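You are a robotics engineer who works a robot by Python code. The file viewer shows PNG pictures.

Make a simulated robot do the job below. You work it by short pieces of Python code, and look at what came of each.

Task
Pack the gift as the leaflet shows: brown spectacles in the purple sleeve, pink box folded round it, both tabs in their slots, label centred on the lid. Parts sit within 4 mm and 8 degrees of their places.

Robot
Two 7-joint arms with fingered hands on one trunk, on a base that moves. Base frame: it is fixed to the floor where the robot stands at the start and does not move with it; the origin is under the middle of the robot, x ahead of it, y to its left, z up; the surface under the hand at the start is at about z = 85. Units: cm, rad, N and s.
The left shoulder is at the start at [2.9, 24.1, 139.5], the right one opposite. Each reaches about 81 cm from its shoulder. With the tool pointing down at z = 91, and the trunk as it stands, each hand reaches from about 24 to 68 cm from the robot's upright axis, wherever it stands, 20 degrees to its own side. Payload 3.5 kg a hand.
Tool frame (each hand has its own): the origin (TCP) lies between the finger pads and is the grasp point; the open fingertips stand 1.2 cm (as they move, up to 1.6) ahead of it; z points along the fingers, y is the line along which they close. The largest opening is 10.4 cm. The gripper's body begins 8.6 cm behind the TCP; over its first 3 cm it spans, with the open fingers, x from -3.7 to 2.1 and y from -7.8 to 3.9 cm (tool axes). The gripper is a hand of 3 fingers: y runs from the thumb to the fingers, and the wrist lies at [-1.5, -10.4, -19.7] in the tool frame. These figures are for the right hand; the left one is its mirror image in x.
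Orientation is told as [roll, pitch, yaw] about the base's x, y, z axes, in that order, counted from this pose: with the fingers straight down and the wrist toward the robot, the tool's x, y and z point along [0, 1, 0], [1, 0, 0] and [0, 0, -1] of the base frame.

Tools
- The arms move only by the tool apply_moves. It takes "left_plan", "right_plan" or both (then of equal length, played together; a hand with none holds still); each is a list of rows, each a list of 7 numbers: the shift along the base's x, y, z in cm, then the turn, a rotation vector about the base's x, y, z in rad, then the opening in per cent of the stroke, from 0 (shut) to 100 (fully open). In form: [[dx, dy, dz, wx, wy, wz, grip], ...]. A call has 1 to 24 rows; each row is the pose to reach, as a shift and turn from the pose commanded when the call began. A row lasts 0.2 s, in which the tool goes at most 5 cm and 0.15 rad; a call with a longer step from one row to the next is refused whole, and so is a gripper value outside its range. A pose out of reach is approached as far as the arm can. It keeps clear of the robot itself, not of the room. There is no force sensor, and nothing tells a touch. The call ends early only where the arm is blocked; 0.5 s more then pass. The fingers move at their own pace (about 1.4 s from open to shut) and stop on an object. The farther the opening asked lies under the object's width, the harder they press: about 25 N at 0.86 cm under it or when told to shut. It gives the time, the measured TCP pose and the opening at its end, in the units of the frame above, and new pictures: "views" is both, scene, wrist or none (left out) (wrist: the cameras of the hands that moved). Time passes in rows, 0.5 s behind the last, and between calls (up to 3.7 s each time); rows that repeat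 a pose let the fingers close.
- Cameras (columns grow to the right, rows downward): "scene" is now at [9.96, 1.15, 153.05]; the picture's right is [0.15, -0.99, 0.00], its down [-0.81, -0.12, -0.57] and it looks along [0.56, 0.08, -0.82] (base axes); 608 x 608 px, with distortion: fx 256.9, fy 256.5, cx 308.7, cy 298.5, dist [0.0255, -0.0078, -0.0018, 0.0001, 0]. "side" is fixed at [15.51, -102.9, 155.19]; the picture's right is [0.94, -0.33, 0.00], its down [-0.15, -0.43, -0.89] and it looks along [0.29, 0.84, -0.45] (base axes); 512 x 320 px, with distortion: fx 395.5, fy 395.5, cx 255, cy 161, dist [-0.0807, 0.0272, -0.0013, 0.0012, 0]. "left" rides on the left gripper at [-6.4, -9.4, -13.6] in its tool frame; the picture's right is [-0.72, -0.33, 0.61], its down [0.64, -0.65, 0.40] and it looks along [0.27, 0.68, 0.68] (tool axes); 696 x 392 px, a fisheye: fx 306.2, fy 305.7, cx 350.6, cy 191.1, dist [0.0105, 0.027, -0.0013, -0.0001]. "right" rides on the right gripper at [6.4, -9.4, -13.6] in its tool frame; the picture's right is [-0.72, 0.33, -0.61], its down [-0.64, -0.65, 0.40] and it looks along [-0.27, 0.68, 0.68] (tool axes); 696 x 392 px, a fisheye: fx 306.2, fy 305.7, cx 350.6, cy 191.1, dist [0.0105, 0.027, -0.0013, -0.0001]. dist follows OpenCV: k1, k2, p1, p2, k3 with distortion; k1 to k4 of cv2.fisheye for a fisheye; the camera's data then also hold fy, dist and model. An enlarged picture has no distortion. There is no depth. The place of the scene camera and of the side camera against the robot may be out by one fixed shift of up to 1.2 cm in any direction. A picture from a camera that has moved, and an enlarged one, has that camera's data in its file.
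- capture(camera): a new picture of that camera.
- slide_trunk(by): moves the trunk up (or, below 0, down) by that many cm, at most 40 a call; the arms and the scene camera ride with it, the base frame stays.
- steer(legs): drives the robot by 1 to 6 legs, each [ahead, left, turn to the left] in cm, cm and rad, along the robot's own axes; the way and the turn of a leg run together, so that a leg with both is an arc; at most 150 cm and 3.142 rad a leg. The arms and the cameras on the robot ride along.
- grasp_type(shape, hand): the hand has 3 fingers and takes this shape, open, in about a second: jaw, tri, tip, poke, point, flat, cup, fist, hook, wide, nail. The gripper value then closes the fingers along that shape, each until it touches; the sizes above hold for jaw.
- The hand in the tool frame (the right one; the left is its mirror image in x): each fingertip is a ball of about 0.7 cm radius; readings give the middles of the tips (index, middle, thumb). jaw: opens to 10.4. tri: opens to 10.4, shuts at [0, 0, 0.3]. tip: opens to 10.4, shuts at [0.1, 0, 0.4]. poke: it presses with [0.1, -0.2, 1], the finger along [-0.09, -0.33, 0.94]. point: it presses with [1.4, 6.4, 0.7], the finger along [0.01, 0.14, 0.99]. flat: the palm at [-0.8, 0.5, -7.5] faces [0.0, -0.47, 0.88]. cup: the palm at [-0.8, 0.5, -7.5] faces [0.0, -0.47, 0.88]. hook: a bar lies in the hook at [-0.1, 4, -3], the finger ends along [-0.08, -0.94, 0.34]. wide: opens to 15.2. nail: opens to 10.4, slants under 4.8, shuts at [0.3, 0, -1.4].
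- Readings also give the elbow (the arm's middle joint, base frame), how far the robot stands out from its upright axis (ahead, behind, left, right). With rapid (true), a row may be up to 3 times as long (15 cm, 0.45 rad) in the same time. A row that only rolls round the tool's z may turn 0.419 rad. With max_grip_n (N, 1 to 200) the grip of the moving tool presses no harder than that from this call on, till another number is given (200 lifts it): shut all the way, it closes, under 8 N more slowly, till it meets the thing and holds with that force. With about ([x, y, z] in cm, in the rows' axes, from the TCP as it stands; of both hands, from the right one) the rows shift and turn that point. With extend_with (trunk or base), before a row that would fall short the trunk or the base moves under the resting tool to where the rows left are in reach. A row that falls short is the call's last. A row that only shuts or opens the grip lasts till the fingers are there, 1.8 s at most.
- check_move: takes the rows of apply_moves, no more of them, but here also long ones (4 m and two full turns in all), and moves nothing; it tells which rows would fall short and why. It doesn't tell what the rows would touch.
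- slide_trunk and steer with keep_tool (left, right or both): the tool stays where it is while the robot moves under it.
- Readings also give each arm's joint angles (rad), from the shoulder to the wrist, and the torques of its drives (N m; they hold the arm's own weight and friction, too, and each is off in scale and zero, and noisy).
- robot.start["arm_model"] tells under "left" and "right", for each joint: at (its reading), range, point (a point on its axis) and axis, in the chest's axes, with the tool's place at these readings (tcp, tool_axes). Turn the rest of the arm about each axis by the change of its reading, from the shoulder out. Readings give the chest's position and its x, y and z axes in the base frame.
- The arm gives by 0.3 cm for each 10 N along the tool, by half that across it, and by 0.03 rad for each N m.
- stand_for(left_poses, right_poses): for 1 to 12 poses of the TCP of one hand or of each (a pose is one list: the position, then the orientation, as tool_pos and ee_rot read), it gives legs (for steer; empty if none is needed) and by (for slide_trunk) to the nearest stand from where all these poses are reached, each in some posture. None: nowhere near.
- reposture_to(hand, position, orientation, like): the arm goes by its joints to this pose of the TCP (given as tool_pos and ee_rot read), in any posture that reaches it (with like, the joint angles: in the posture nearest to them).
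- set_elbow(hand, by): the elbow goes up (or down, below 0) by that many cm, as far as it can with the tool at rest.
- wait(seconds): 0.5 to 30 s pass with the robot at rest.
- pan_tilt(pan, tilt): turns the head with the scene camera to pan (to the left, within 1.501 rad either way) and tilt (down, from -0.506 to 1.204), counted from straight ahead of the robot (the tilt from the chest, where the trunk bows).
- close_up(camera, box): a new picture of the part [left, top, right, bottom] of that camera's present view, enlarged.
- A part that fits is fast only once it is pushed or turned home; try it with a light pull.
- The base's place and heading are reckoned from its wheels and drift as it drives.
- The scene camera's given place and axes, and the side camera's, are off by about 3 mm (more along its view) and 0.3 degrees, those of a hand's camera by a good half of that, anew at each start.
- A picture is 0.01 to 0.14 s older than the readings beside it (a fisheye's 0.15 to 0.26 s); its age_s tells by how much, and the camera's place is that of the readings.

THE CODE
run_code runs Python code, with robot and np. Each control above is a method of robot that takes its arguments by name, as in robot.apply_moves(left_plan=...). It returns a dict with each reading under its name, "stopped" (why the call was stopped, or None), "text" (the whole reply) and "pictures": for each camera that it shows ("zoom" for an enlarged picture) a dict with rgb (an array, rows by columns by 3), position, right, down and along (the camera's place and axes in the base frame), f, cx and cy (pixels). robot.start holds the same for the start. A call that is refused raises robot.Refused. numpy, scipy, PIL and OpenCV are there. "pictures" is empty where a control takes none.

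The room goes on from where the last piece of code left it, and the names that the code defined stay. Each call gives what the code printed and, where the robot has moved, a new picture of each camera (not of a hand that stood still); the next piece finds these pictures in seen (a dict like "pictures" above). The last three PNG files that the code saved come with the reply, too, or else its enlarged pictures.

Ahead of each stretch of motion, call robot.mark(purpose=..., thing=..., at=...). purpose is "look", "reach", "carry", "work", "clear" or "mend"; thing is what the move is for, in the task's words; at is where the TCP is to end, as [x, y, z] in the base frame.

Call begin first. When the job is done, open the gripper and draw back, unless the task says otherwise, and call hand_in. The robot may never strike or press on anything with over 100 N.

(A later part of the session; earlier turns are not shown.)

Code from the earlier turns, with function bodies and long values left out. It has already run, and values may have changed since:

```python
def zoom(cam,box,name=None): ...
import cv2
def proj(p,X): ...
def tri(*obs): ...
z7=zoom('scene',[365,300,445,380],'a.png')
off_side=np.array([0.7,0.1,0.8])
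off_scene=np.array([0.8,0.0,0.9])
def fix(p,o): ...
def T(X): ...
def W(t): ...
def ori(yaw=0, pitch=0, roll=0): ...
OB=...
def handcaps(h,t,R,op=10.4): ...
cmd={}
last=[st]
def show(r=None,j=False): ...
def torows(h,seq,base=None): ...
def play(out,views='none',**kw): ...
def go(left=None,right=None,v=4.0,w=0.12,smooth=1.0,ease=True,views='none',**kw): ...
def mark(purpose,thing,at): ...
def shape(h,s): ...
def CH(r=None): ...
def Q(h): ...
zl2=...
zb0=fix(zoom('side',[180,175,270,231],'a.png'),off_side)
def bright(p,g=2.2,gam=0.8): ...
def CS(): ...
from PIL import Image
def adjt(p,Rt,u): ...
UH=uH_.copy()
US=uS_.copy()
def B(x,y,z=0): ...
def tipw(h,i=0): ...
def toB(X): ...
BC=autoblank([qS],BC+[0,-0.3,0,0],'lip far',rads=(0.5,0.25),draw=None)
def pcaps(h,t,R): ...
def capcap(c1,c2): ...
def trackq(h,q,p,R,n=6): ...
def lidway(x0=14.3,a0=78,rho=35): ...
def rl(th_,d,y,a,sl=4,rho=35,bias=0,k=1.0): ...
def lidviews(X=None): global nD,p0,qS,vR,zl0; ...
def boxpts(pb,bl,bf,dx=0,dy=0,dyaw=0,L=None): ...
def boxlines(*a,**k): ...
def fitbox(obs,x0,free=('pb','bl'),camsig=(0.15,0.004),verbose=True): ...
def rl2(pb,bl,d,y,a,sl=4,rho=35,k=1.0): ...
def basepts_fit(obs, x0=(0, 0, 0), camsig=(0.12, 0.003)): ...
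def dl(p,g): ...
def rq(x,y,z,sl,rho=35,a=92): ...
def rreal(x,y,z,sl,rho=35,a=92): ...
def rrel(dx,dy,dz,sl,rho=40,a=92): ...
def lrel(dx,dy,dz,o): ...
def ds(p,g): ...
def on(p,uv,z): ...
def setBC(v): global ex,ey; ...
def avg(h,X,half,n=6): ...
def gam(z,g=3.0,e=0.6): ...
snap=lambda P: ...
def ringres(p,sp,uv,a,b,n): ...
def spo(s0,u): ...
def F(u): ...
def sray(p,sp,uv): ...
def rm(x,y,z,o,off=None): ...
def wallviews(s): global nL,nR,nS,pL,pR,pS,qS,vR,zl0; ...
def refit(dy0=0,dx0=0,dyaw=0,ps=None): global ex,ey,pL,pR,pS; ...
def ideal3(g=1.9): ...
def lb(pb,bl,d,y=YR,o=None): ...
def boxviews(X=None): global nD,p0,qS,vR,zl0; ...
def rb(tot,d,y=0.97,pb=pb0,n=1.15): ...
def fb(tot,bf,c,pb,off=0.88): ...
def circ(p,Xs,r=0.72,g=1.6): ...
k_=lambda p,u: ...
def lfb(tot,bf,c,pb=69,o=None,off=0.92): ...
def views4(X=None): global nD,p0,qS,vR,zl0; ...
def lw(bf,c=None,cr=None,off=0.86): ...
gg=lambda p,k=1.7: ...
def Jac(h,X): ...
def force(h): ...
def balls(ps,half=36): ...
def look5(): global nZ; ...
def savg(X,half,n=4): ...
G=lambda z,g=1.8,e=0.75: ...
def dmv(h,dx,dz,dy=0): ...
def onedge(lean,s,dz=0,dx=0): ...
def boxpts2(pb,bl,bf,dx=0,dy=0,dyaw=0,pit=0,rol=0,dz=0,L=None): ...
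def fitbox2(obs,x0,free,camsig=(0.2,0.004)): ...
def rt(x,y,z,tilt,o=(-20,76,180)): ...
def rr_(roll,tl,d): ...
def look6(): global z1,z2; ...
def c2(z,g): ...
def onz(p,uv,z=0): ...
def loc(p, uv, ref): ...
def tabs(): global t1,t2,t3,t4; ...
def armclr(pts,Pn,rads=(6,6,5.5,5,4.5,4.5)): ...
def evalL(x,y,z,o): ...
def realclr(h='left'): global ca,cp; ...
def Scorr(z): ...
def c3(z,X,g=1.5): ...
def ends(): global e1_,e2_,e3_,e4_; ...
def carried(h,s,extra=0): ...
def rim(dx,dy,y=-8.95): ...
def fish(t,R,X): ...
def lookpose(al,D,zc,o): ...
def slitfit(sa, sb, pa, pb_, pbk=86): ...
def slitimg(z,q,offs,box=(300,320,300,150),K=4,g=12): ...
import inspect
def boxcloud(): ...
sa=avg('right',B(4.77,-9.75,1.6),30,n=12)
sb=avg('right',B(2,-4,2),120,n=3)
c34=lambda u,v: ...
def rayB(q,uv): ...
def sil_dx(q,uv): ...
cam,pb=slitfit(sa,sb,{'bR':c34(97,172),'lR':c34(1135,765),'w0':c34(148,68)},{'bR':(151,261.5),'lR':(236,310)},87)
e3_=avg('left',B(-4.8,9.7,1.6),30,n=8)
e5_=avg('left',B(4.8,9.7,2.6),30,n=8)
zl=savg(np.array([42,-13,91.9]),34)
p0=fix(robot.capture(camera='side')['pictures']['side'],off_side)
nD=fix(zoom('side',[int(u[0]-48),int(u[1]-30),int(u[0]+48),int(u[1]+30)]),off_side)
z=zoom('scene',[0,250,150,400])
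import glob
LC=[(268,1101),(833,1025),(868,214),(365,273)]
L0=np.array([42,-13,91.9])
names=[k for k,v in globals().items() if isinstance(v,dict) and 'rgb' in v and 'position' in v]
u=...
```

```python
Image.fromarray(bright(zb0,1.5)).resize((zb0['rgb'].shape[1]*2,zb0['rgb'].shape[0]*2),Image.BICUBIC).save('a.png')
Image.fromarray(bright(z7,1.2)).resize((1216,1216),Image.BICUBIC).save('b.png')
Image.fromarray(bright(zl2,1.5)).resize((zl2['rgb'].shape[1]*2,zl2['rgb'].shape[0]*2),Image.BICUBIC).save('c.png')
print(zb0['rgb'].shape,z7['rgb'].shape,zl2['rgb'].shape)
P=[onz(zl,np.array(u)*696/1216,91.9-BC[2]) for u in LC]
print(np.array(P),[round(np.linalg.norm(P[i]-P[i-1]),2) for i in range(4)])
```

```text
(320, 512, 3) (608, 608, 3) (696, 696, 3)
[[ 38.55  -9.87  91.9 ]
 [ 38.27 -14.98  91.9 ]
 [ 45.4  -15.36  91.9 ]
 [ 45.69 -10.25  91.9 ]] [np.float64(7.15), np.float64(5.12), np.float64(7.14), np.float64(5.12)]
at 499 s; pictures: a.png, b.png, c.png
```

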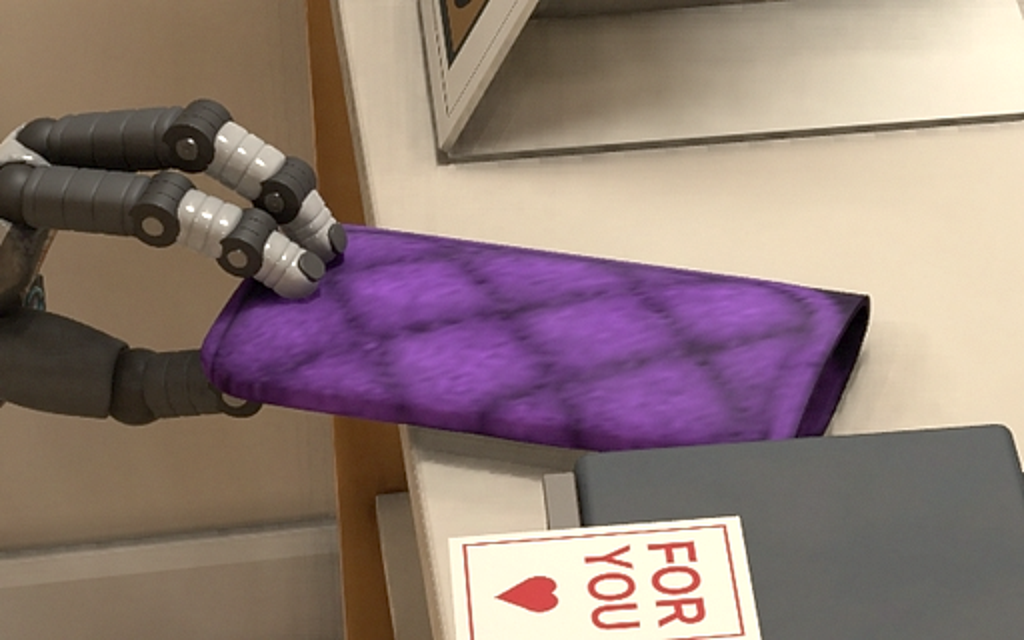

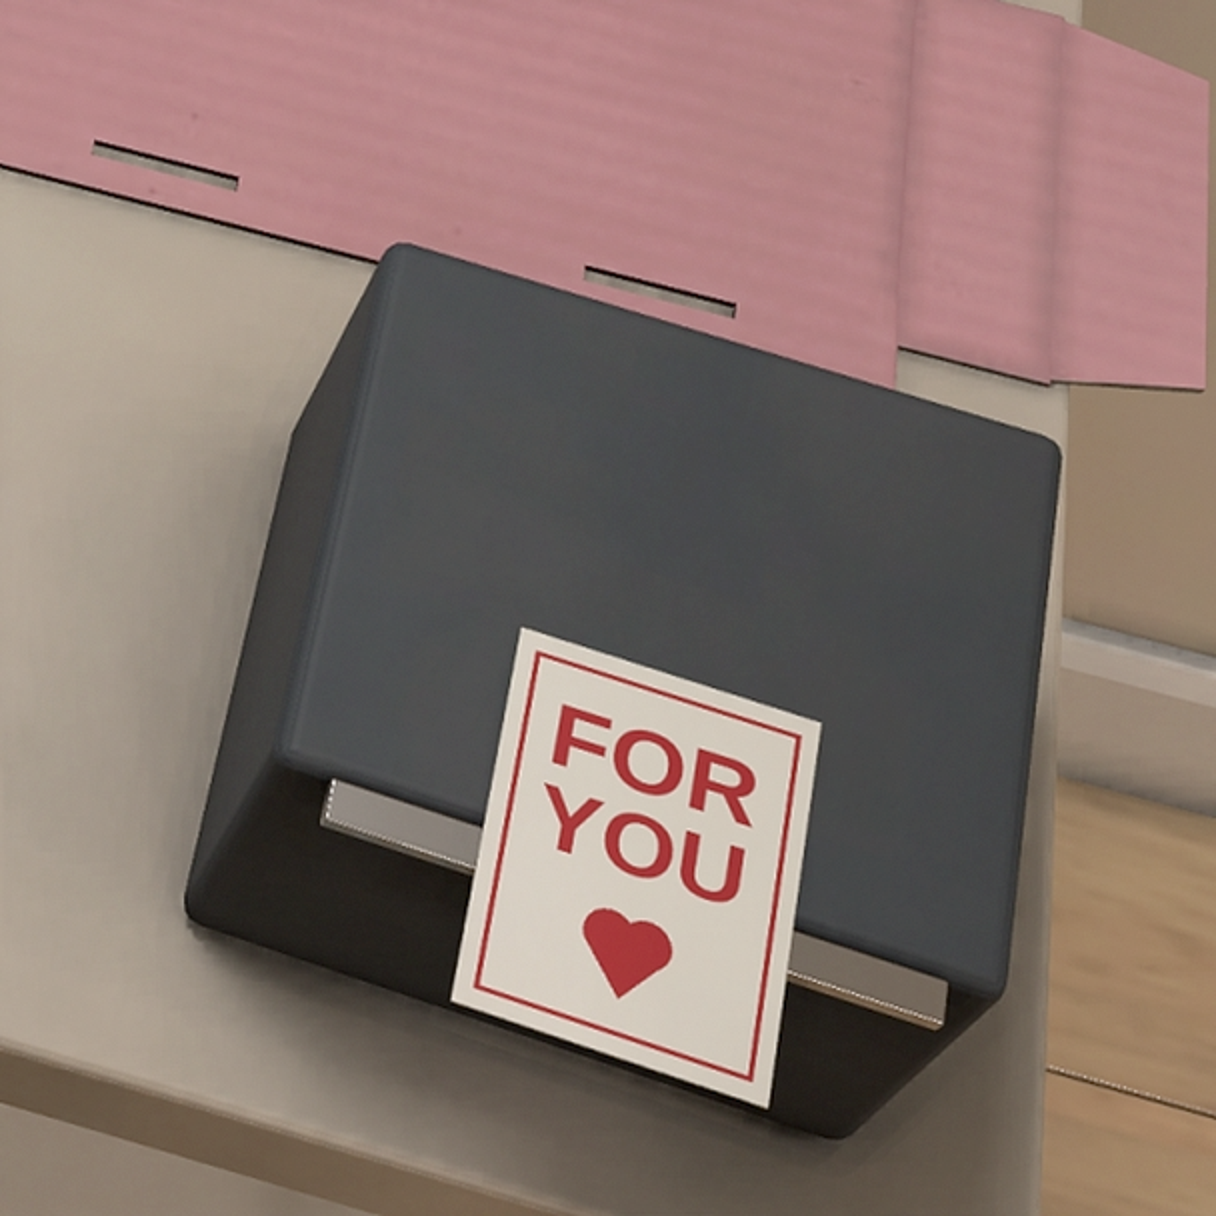

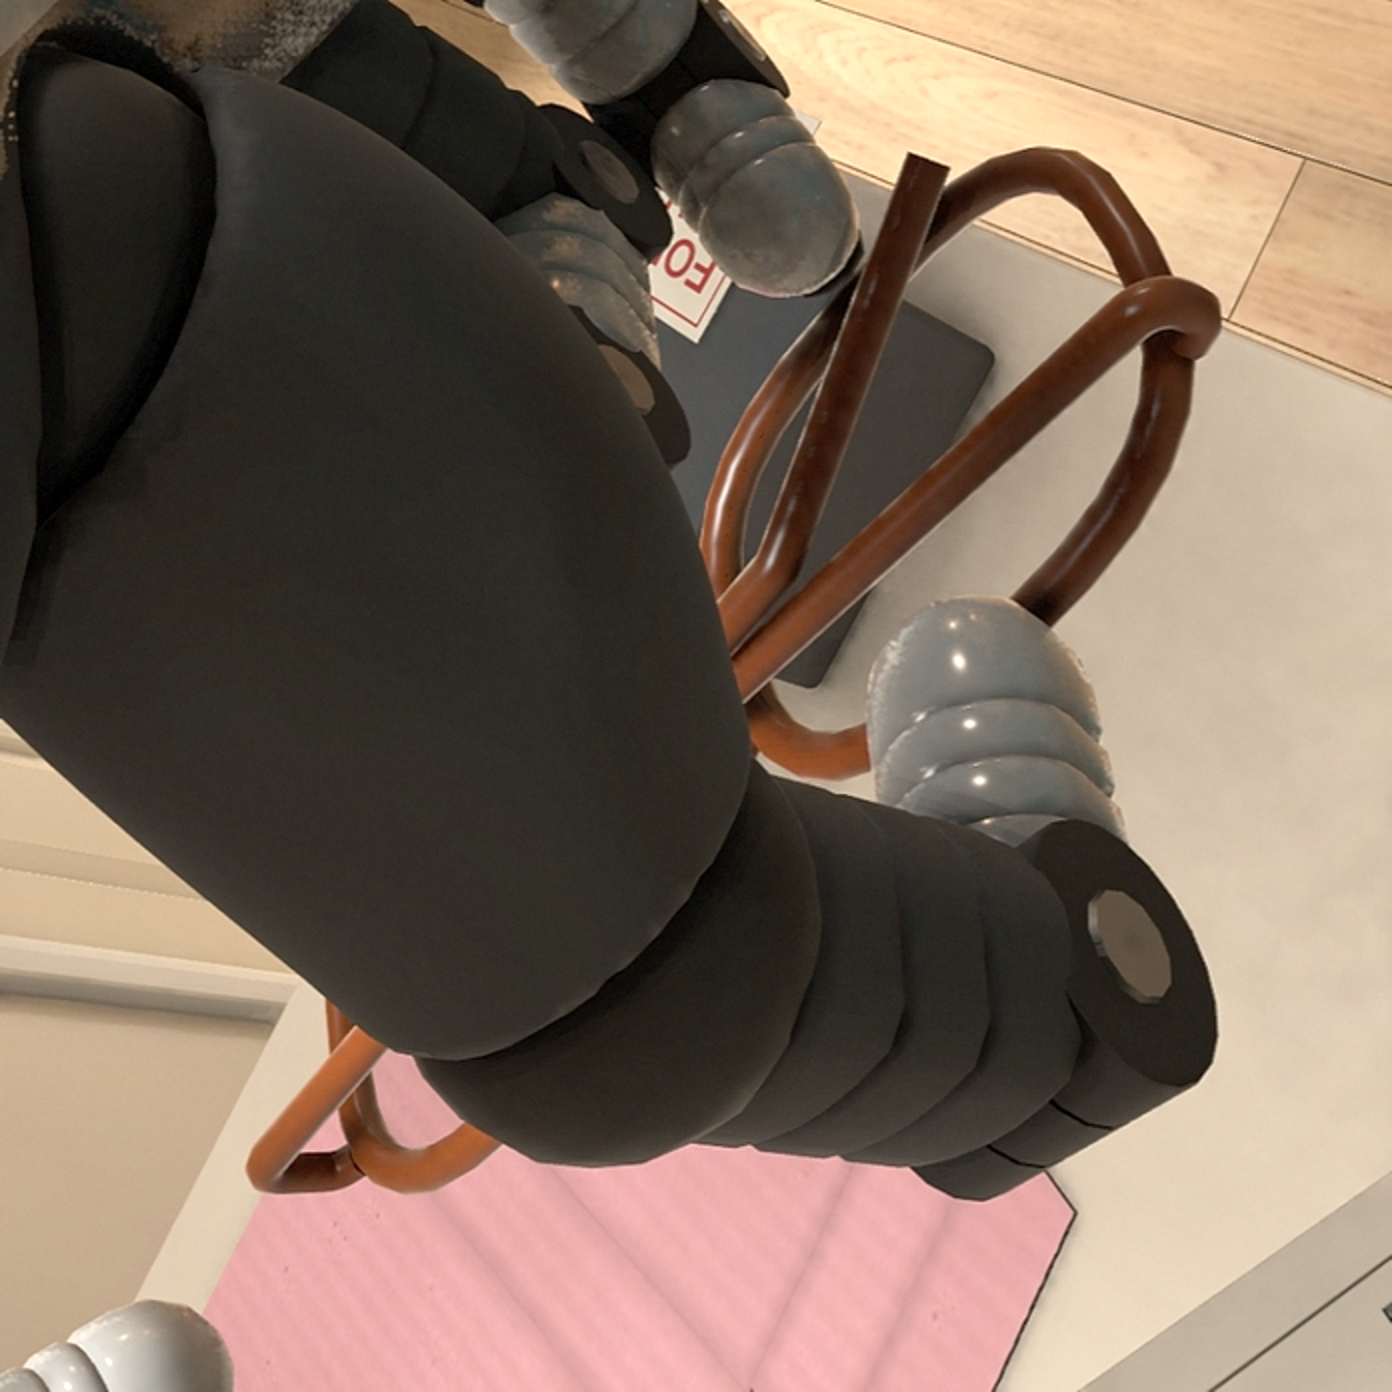

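```python
s7=lambda u:np.array(u)/2
L7=[(451,1001),(769,1108),(822,722),(521,628)]
Lb={0:(449,538),3:(740,516)}
for i in range(4):
    o=[(zl,s7(LC[i])),(z7,s7(L7[i]))]+([(zb0,s7(Lb[i]))] if i in Lb else [])
    X,r=tri(*o); print(i,T(X),r)
    if i in Lb: X,r=tri(o[0],o[2]); print('   scene+side',T(X),r)
for a_,b_,c_ in (((37,826),(322,821),(542,474)),((1111,690),(941,1023),None),((49,741),(331,780),(573,472))):
    o=[(zl,s7(a_)),(z7,s7(b_))]+([(zb0,s7(c_))] if c_ else []); X,r=tri(*o); print('plate',T(X),r)
P=np.array(P)
for uv in((305,793),(846,724)): print('plate edge on label plane',onz(zl,np.array(uv)*696/1216,91.9-BC[2]))
cp,ca=CH(); q=Q('left')
for p in ((58,-8,100),(39.5,-12.5,98),(39.5,-12.5,92.8),(50,-11.5,98),(63,-10.8,89.8)):
    R=ori(-93,0,0); q,e,m,pts,ang=trackq('left',q,np.array(p,float),R); c=handcaps('left',np.array(p,float),R,6.5)
    print(p,'err %.2f lim %.2f'%(e,m),q.round(2),'elb',pts[3].round(0),{k:float(armclr(pts,np.array(OB[k]))) for k in('cone','gift')},'RH',capcap(c,pcaps('right',*cmd['right'])))
t,R=np.array([39.5,-12.5,92.8]),ori(-93,0,0)
print(robot.check_move(left_plan=torows('left',[(np.array([58,-8,100.]),R,100),(t+[0,0,5],R,65),(t,R,65)]))['text'])
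```

```text
0 [ 37.96 -10.3   92.13] [0.61 1.   0.41]
   scene+side [38.44 -9.92 92.03] [0.07 0.07]
1 [ 37.46 -15.35  92.17] [0.78 0.78]
2 [ 44.42 -15.73  92.32] [0.81 0.81]
3 [ 45.   -10.69  92.13] [0.65 1.03 0.41]
   scene+side [ 45.52 -10.32  92.08] [0.1 0.1]
plate [40.51 -7.94 92.04] [0.66 1.03 0.39]
plate [ 39.81 -17.97  91.95] [0.79 0.79]
plate [41.26 -7.98 92.03] [0.63 1.01 0.4 ]
plate edge on label plane [ 41.01 -10.01  91.9 ]
plate edge on label plane [ 40.73 -15.11  91.9 ]
(58, -8, 100) err 0.00 lim 0.77 [ 1.58  0.53 -1.67  1.41  2.09 -1.05 -1.07] elb [ 38.  19. 124.] {'cone': 10.4, 'gift': 20.8} RH (np.float64(12.3), 'fing', 'palm')
(39.5, -12.5, 98) err 0.00 lim 0.28 [ 1.66  0.73 -1.92  2.23  1.58 -0.68 -0.35] elb [ 34.  24. 126.] {'cone': 16.7, 'gift': 35.8} RH (np.float64(26.8), 'fing', 'palm')
(39.5, -12.5, 92.8) err 0.00 lim 0.36 [ 1.55  0.7  -1.98  2.16  1.46 -0.61 -0.37] elb [ 35.  23. 123.] {'cone': 14.8, 'gift': 33.5} RH (np.float64(26.0), 'palm', 'palm')
(50, -11.5, 98) err 0.00 lim 0.72 [ 1.61  0.62 -1.81  1.8   1.93 -0.81 -0.79] elb [ 36.  21. 125.] {'cone': 12.9, 'gift': 27.7} RH (np.float64(17.0), 'fing', 'palm')
(63, -10.8, 89.8) err 0.00 lim 0.62 [ 1.38  0.22 -1.67  0.85  2.14 -1.06 -1.38] elb [ 41.  10. 118.] {'cone': 9.2, 'gift': 15.4} RH (np.float64(6.5), 'fing', 'palm')
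every row is in reach
left fingertips at the last pose, as now bent (base frame): [[34.3, -24.3, 92.8], [38.1, -17.9, 98.5], [34.7, -21.1, 95.5]]
at 499 s; pictures: scene, side
```

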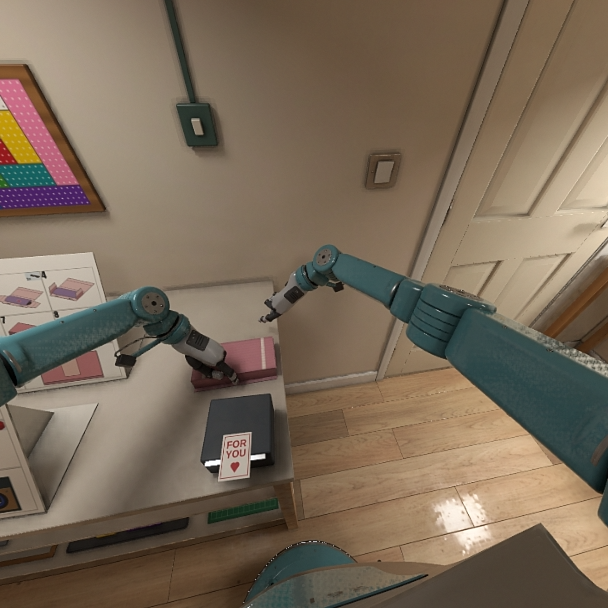

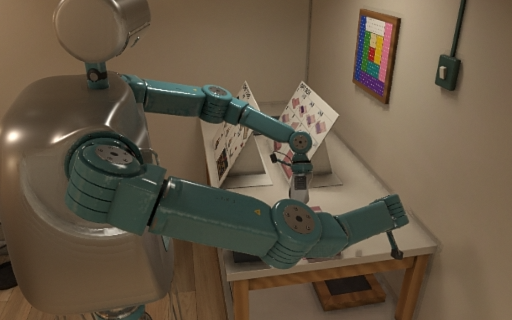

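```python
RL=ori(-93.05,0,0); pg=np.array([39.6,-12.49,96.3])
mark('reach','label',pg)
p,R=cmd['left']
go(left=[(p+[-1.0,0,4.5],R,100),(np.array([56.5,-8.0,96.3]),ori(-98,-4,2),100),(pg,RL,100)],v=3.5,w=0.1,smooth=0.8)
r=shape('left','tip')
zS=savg(np.array([40.5,-12.5,94]),45); zL=avg('left',np.array([41,-12.5,92]),130,n=2)
Image.fromarray(np.hstack([G(zS,1.3),G(zL,1.8)])).save('a.png')
```

```text
t 501.7 stopped None base [ 10.6  -22.55] 7.9 chest z 126.67
  left [ 39.7  -12.22  96.25] [-93.27   0.11   0.23] w 9.6 err [ 0.1   0.27 -0.05] 0.006 elb [ 33.99  23.76 125.09]
  right [ 79.54 -21.12  93.52] [134.71 -20.68 -56.21] w 9.6 err [-0.01  0.17  0.05] 0.006 elb [ 47.01 -46.28 114.99]
left tip 9.97 [[-0.13, 5.9, 0.16], [0.88, -0.52, -4.74], [-0.2, -5.44, 0.37]] None
at 503 s; pictures: scene, left, side, a.png
```

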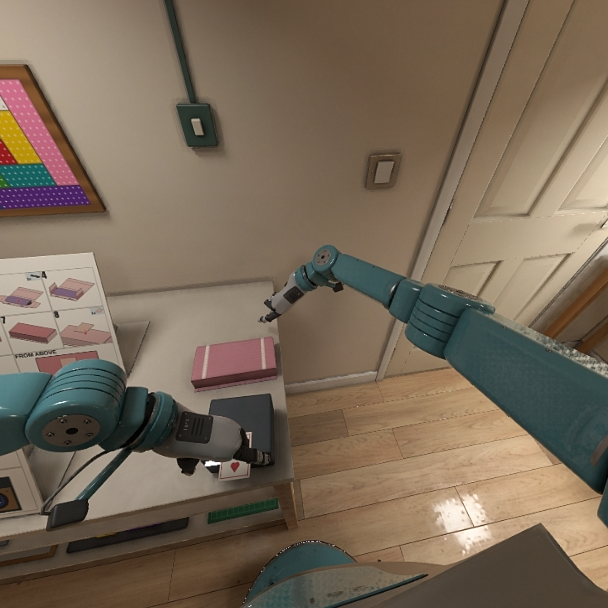

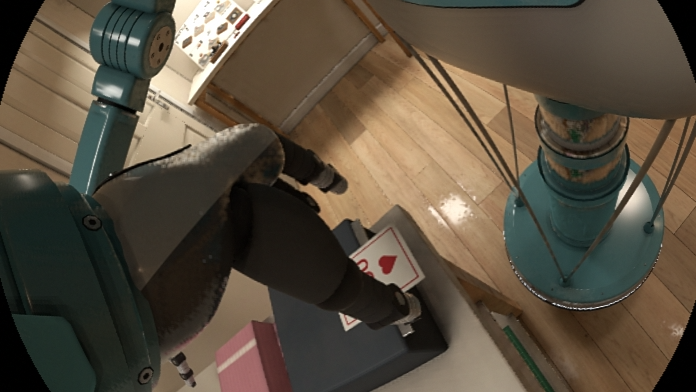

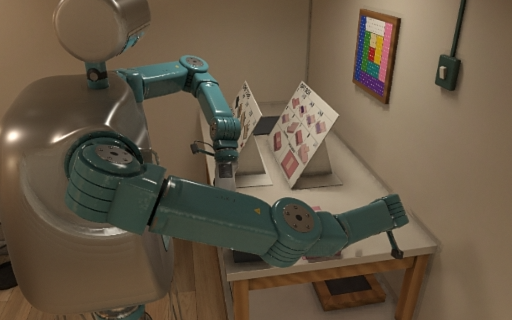

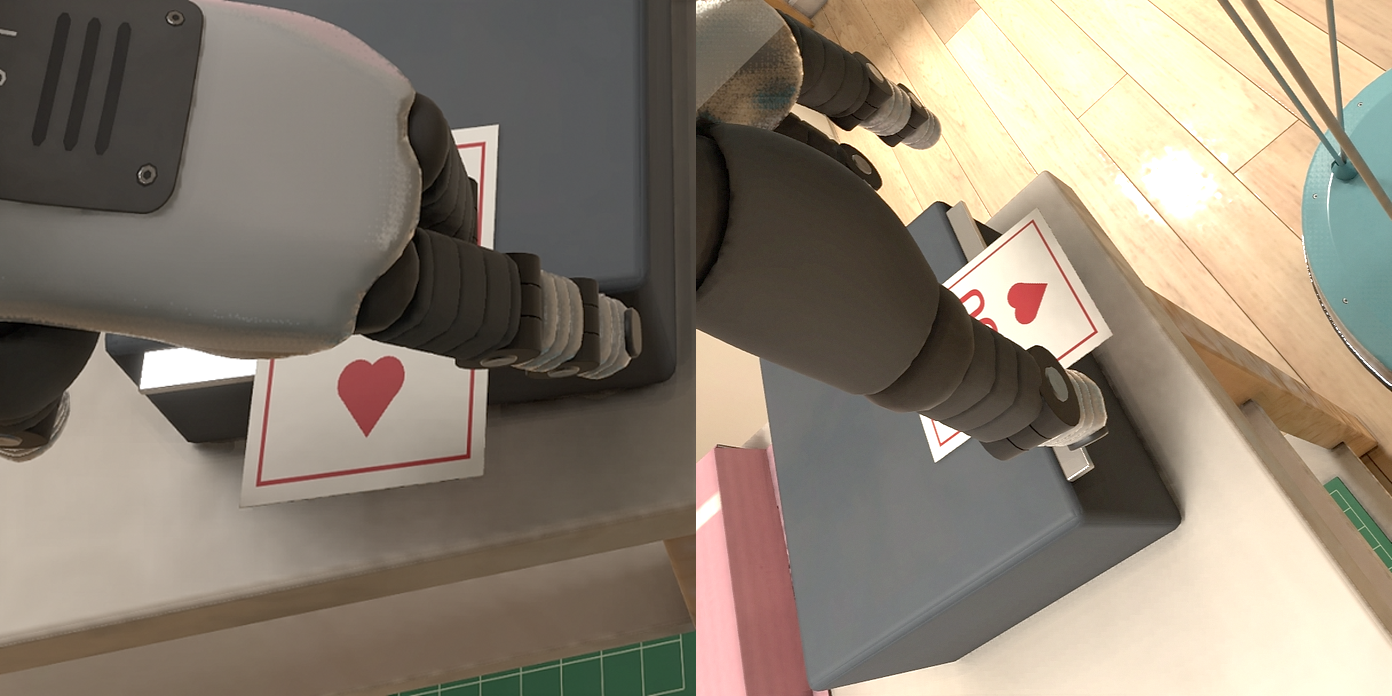

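```python
oL={0:(416,334),1:(342,208),3:(239,462)}
for i,u in oL.items():
    X,r=tri((zl,s7(LC[i])),k_(zL,u)); print(i,T(X),r)
X,r=tri(k_(zS,(240,507)),k_(zL,oL[0])); print(T(X),r); X,r=tri(k_(zS,(484,476)),k_(zL,oL[1])); print(T(X),r)
print(tipw('left',0),tipw('left',2))
def ballov(z,g,hs=(('left',0),('left',2)),K=1):
    im=np.ascontiguousarray(cv2.resize(gam(z,g,0.75),(696*K,696*K),interpolation=cv2.INTER_CUBIC)); s=696*K/z['rgb'].shape[1]
    for h,i in hs:
        X=W(tipw(h,i)); d=X-z['position']; n=d/np.linalg.norm(d); a=np.cross(n,[0,0,1]); a/=np.linalg.norm(a); b=np.cross(n,a)
        u=(proj(z,[X+0.7*(a*np.cos(t)+b*np.sin(t)) for t in np.linspace(0,2*np.pi,40)])+.5)*s-.5; cv2.polylines(im,[np.round(u*8).astype(np.int32)],True,(0,255,0),1,cv2.LINE_AA,3)
    return im
zS=savg(np.array([40.5,-11.8,94]),48)
Image.fromarray(np.hstack([ballov(zS,1.3),ballov(zL,1.8)])).save('a.png')
```

```text
0 [ 38.35 -10.07  92.69] [0. 0.]
1 [ 38.13 -15.07  92.48] [0. 0.]
3 [ 45.35 -10.45  92.61] [0.06 0.06]
[ 38.36 -10.08  92.67] [0.01 0.01]
[ 38.12 -15.07  92.47] [0.01 0.01]
[ 39.23 -18.1   96.09] [39.81 -6.78 95.86]
at 503 s; pictures: a.png
```

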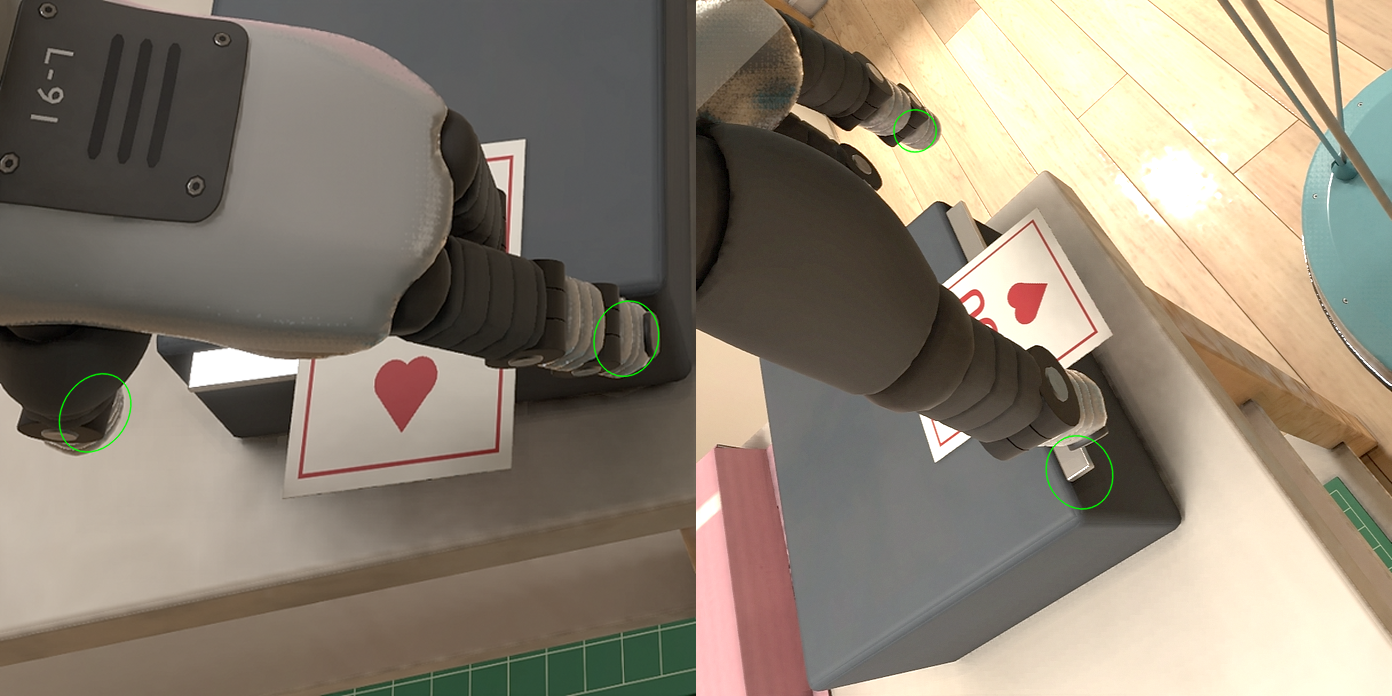

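```python
r=robot.capture(camera='left'); print([k for k in r.keys()]); print(r.get('left_fingertips'))
zL=avg('left',np.array([41,-12.5,92]),130,n=3)
if 'left_fingertips' in r: last[0]=r
Image.fromarray(ballov(zL,1.8,K=2)).save('a.png')
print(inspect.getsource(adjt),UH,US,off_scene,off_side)
```

```text
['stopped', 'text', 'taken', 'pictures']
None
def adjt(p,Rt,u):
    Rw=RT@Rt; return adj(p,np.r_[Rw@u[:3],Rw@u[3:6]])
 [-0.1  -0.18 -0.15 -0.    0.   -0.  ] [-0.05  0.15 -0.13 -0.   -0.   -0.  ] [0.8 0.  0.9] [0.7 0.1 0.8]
at 503 s; pictures: a.png
```

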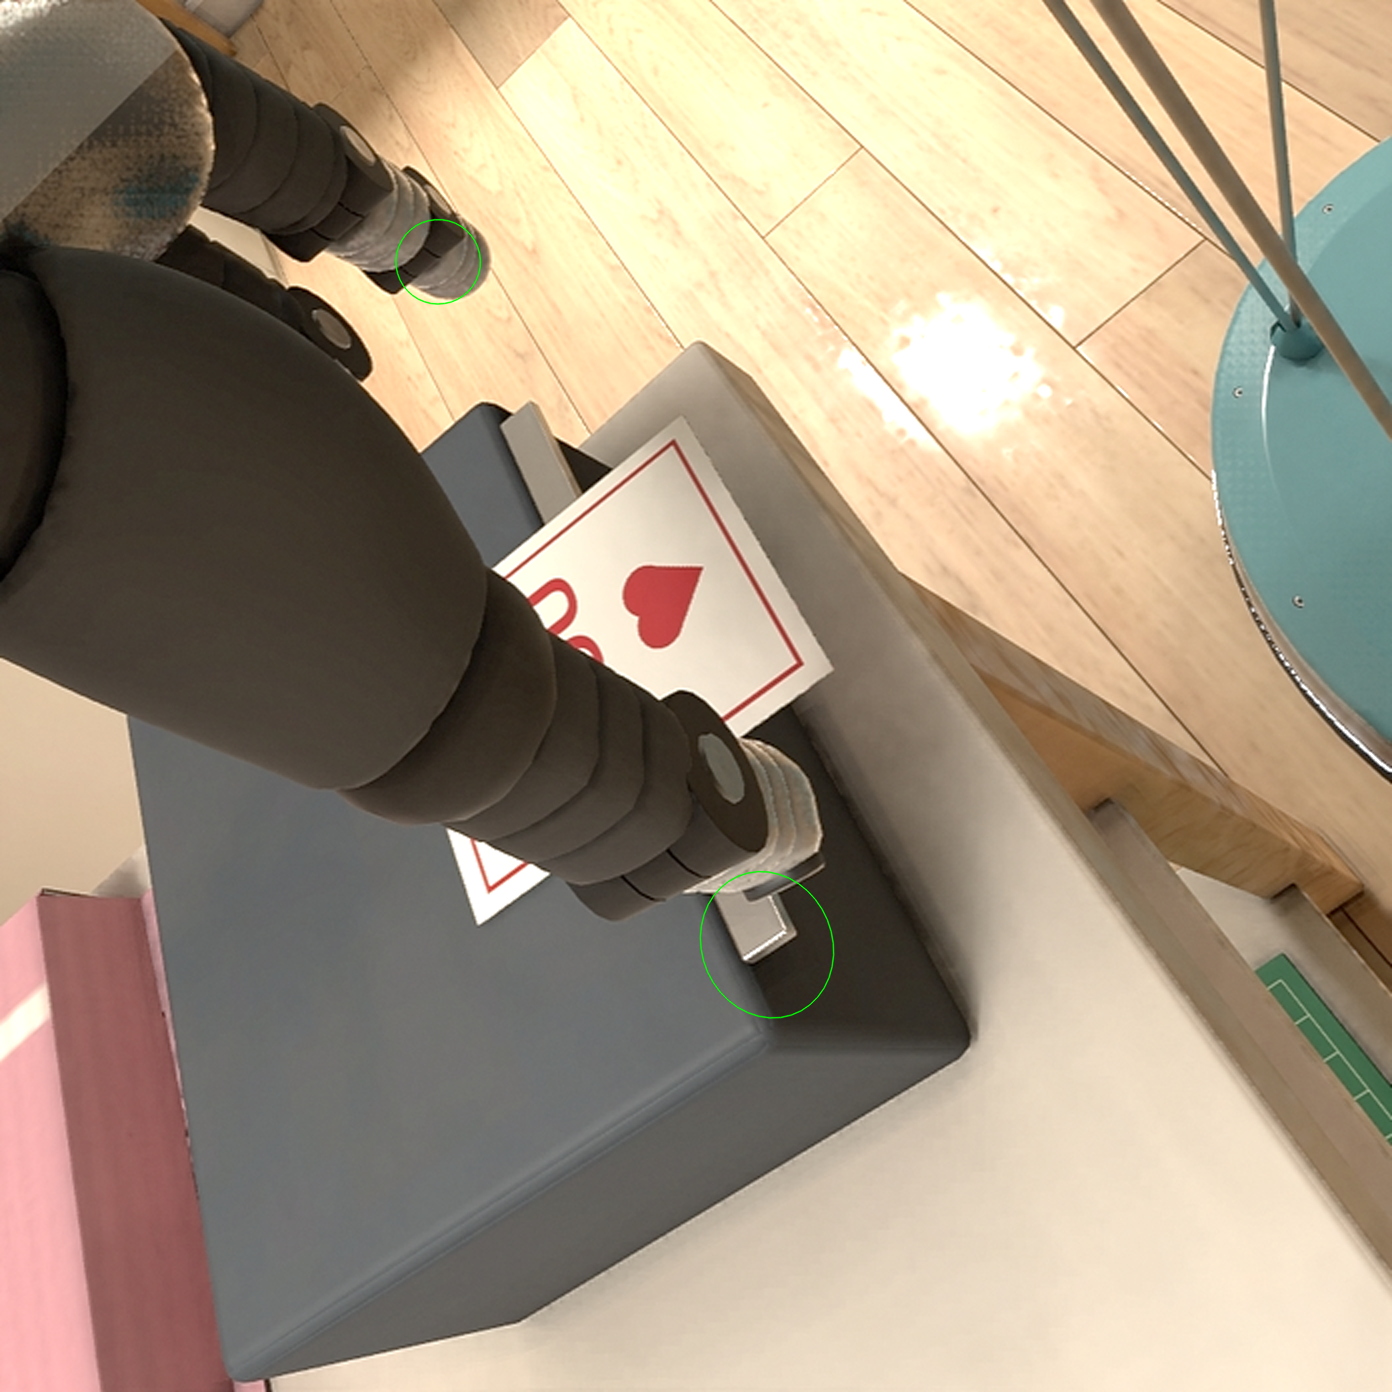

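```python
pg=np.array([39.5,-12.8,94.7]); mark('reach','label',pg)
p,R=cmd['left']
play({'left':[(p+(pg-p)*u,RL,100-38*min(1,u*1.3)) for u in(0.25,0.6,0.87,1.0)]}); show(j=True)
print(tipw('left',0),tipw('left',2))
zS=savg(np.array([40.5,-12.3,93]),40); zL=avg('left',np.array([40.5,-12.5,93]),110,n=2)
Image.fromarray(ballov(zS,1.3,K=2)).save('a.png'); Image.fromarray(ballov(zL,1.8,K=2)).save('b.png')
```

```text
t 503.9 stopped None base [ 10.6  -22.55] 7.9 chest z 126.67
  left [ 39.35 -12.68  94.64] [-93.27   0.11   0.11] w 5.96 err [-0.15  0.12 -0.06] 0.005 elb [ 34.65  23.16 124.12]
     q [ 1.59  0.71 -1.96  2.2   1.49 -0.63 -0.36] tq [10.31  0.68  5.47  1.74  0.14  0.62  0.06] tips [[0.02, 3.48, 0.41], [0.85, -0.41, -4.79], [-0.01, -3.66, 0.36]]
  right [ 79.55 -21.13  93.53] [134.71 -20.68 -56.21] w 9.6 err [0.   0.16 0.06] 0.006 elb [ 47.01 -46.28 114.99]
     q [ 1.21  0.25 -1.18  0.65  1.93 -0.9  -2.74] tq [15.46  0.17  3.64  2.17  0.46  0.22  0.  ] tips [[1.4, 6.35, 0.01], [-1.04, -0.73, -5.68], [1.8, 3.11, -2.71]]
[ 39.17 -16.16  94.24] [39.55 -9.03 94.27]
at 504 s; pictures: scene, left, side, a.png, b.png
```

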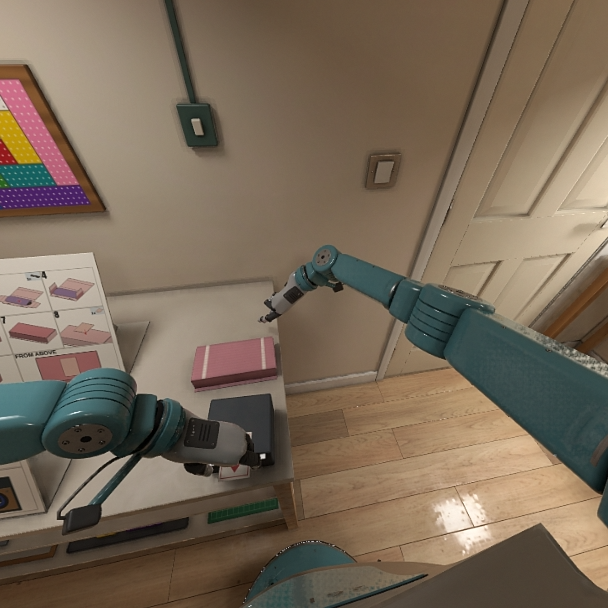

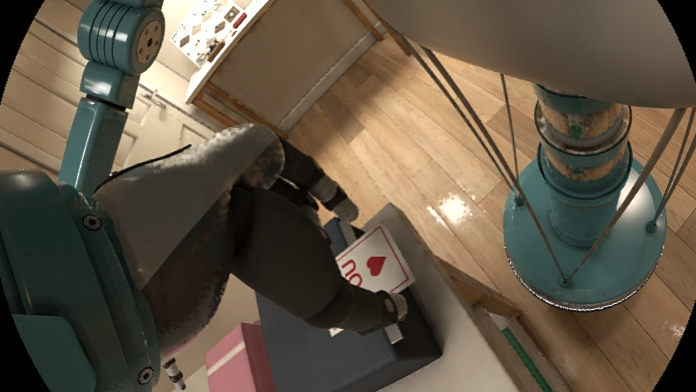

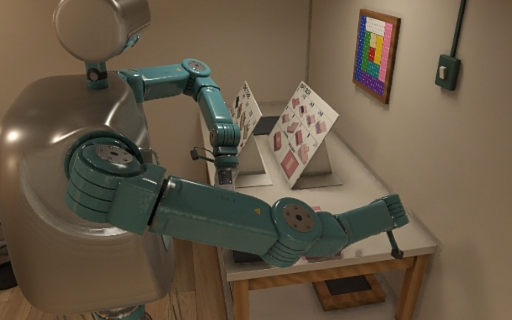

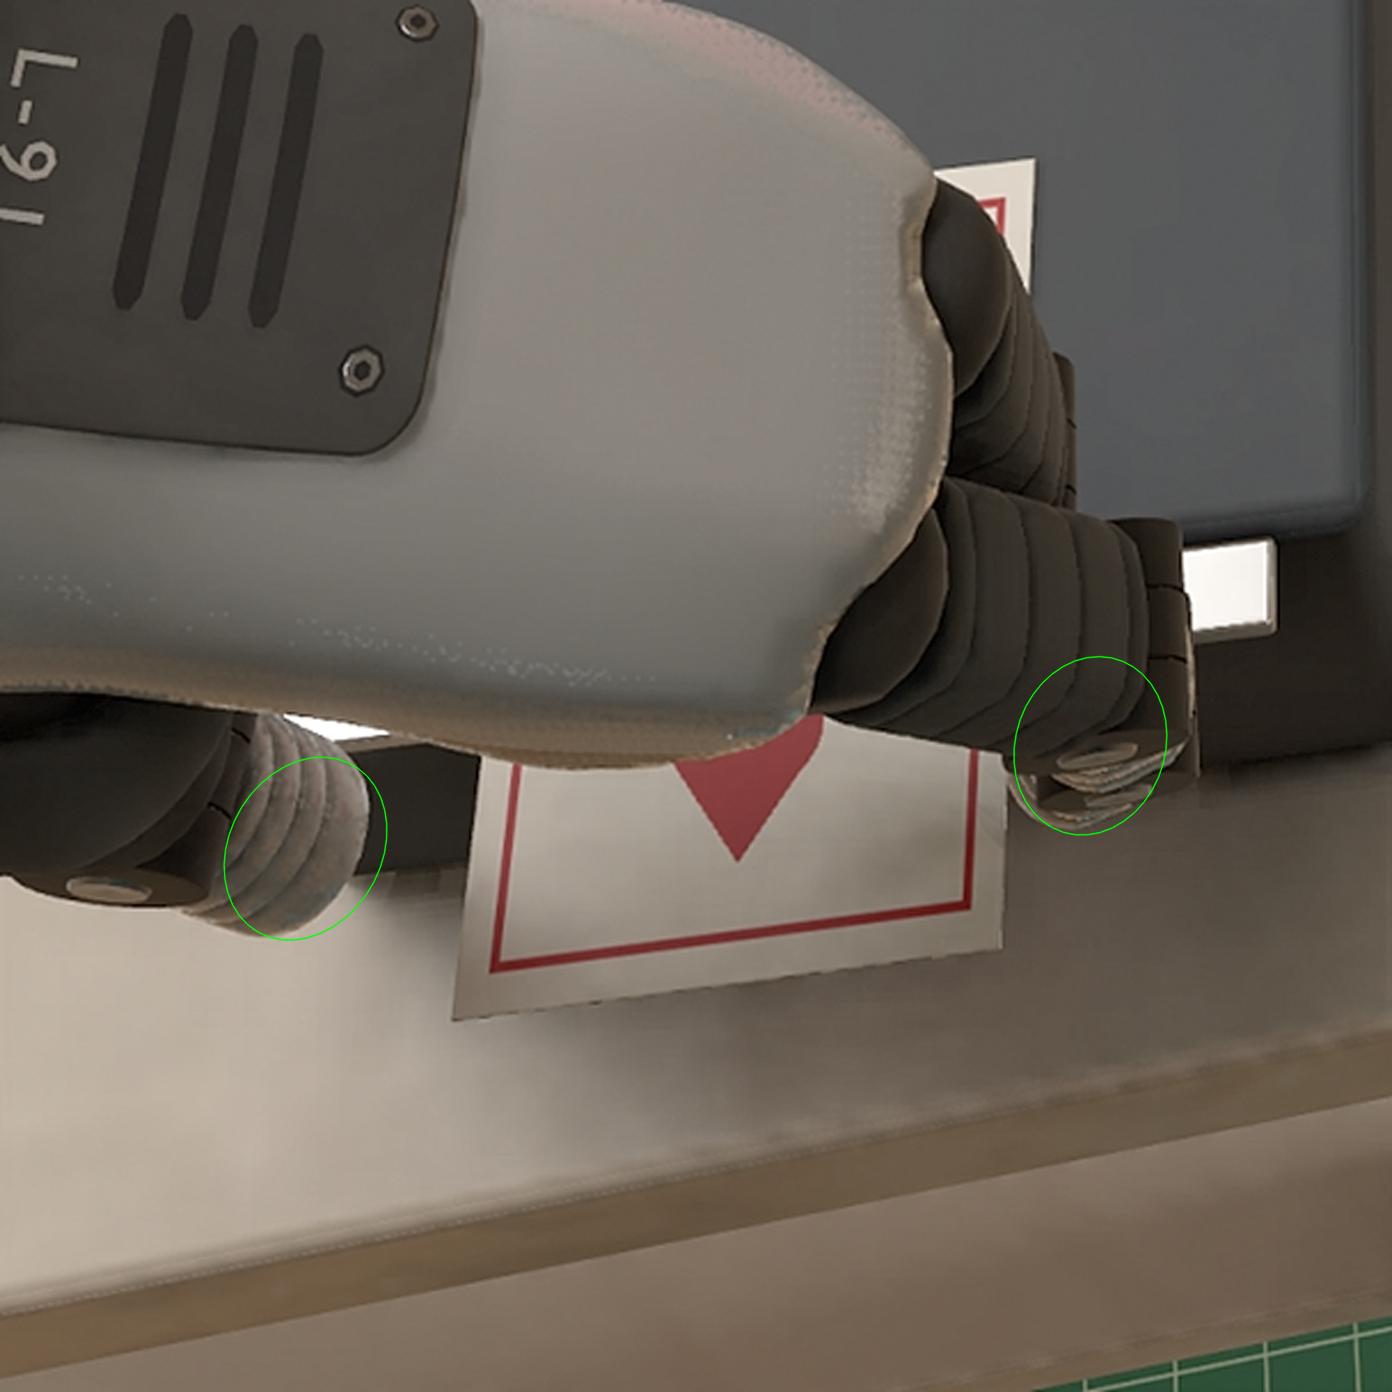

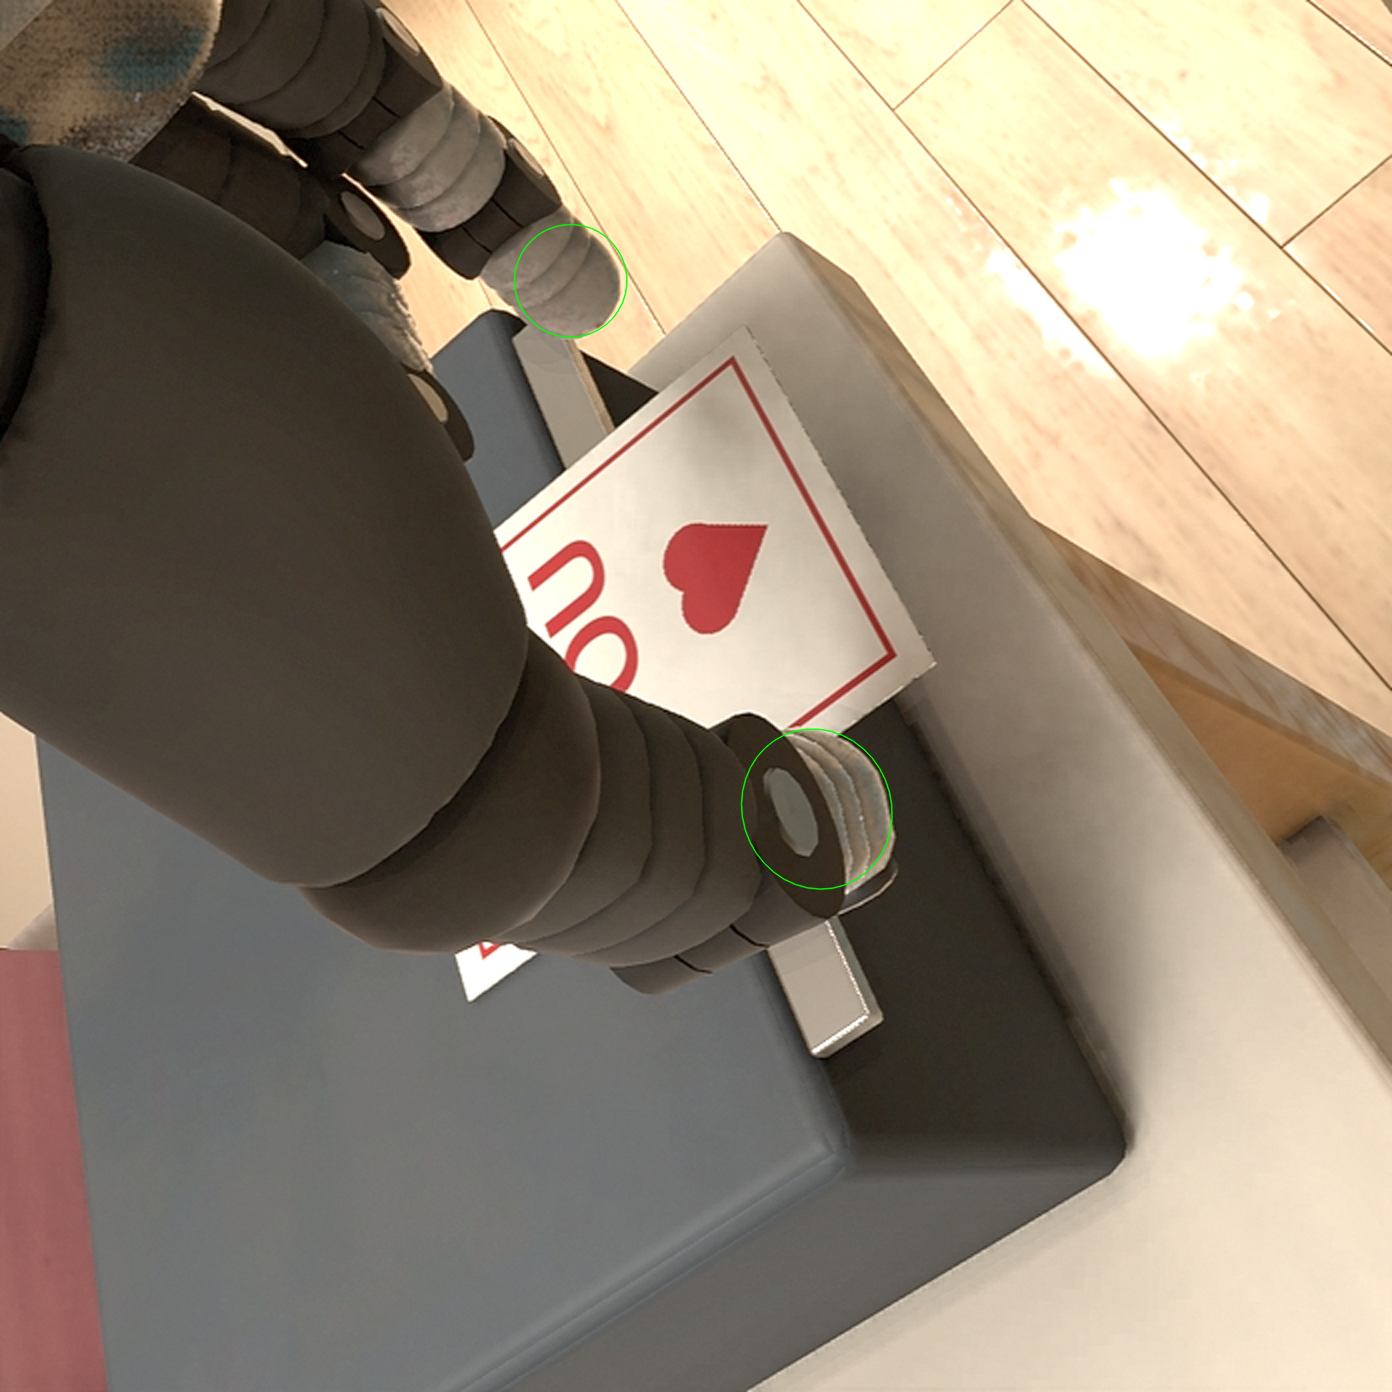

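```python
oL={0:(936,664),1:(747,325),3:(469,1001)}; oS={0:(453+10,1020+6),1:(1001+10,947+6),2:(1035+10,158+6)}
h2=lambda u:(np.array(u)+.5)/2-.5
for i in(0,1):
    X,r=tri(k_(zS,h2(oS[i])),k_(zL,h2(oL[i]))); print(i,T(X),r)
X,r=tri((zl,s7(LC[3])),k_(zL,h2(oL[3]))); print(3,T(X),r)
for zz_ in(92.0,92.2,92.4,92.6):
    Pl=[onz(zL,h2(oL[i]),zz_-BC[2]) for i in(0,1,3)]; Ps=[onz(zl,np.array(u)*696/1216,zz_-BC[2]) for u in LC]
    print(zz_,'hand cam w %.2f l %.2f'%(np.linalg.norm(Pl[0]-Pl[1]),np.linalg.norm(Pl[0]-Pl[2])),Pl[0],Pl[1],'ang',np.degrees(np.arctan2(*(Pl[2]-Pl[0])[1::-1])).round(1),np.degrees(np.arctan2(*(Pl[0]-Pl[1])[1::-1])).round(1),'| scene w %.2f l %.2f'%(np.linalg.norm(Ps[0]-Ps[1]),np.linalg.norm(Ps[0]-Ps[3])),Ps[0])
# dispenser foot corner on the table plane as a height check
print('disp foot',onz(zL,h2((1128,1155)),84.8-BC[2]),onz(zl,np.array((155,948))*696/1216,84.8-BC[2]))
print('table corner',onz(zL,h2((785,232)),84.8-BC[2]))
```

```text
0 [ 38.32 -10.15  92.58] [0.01 0.01]
1 [ 38.07 -15.16  92.47] [0. 0.]
3 [ 45.3  -10.48  92.65] [0.09 0.09]
92.0 hand cam w 5.11 l 7.21 [ 38.48 -10.41  92.  ] [ 38.2  -15.52  92.  ] ang -3.2 86.8 | scene w 5.11 l 7.14 [38.52 -9.9  92.  ]
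92.2 hand cam w 5.05 l 7.12 [ 38.42 -10.32  92.2 ] [ 38.14 -15.36  92.2 ] ang -3.2 86.8 | scene w 5.09 l 7.11 [38.47 -9.95 92.2 ]
92.4 hand cam w 4.99 l 7.03 [ 38.36 -10.23  92.4 ] [ 38.09 -15.21  92.4 ] ang -3.2 86.8 | scene w 5.07 l 7.08 [ 38.42 -10.    92.4 ]
92.6 hand cam w 4.92 l 6.94 [ 38.3  -10.14  92.6 ] [ 38.03 -15.05  92.6 ] ang -3.2 86.8 | scene w 5.05 l 7.05 [ 38.37 -10.05  92.6 ]
disp foot [41.98 -7.07 84.8 ] [41.96 -6.77 84.8 ]
table corner [ 38.62 -22.09  84.8 ]
at 504 s; pictures: none, as the robot has not moved
```

```python
p,R=cmd['left']; pg=p+[0.05,-0.22,-2.1]; mark('reach','label',pg)
play({'left':[(p+(pg-p)*[a,a,u],RL,62) for a,u in((0.8,0.25),(1,0.6),(1,0.87),(1,1.0))]}); show()
print(tipw('left',0),tipw('left',2))
zS=savg(np.array([40.0,-12.6,92.3]),32); zL=avg('left',np.array([40.0,-13.2,92.3]),70,n=3)
Image.fromarray(ballov(zS,1.3,K=2)).save('a.png'); Image.fromarray(ballov(zL,1.8,K=2)).save('b.png')
```

```text
t 505.2 stopped None base [ 10.6  -22.55] 7.9 chest z 126.67
  left [ 39.46 -12.83  92.65] [-93.27   0.11   0.11] w 6.76 err [-0.09  0.19  0.05] 0.005 elb [ 34.88  22.68 122.44]
  right [ 79.56 -21.13  93.53] [134.71 -20.68 -56.21] w 9.6 err [0.01 0.15 0.06] 0.006 elb [ 47.01 -46.28 114.99]
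[ 39.25 -16.71  92.25] [39.68 -8.76 92.36]
at 505 s; pictures: scene, left, side, a.png, b.png
```

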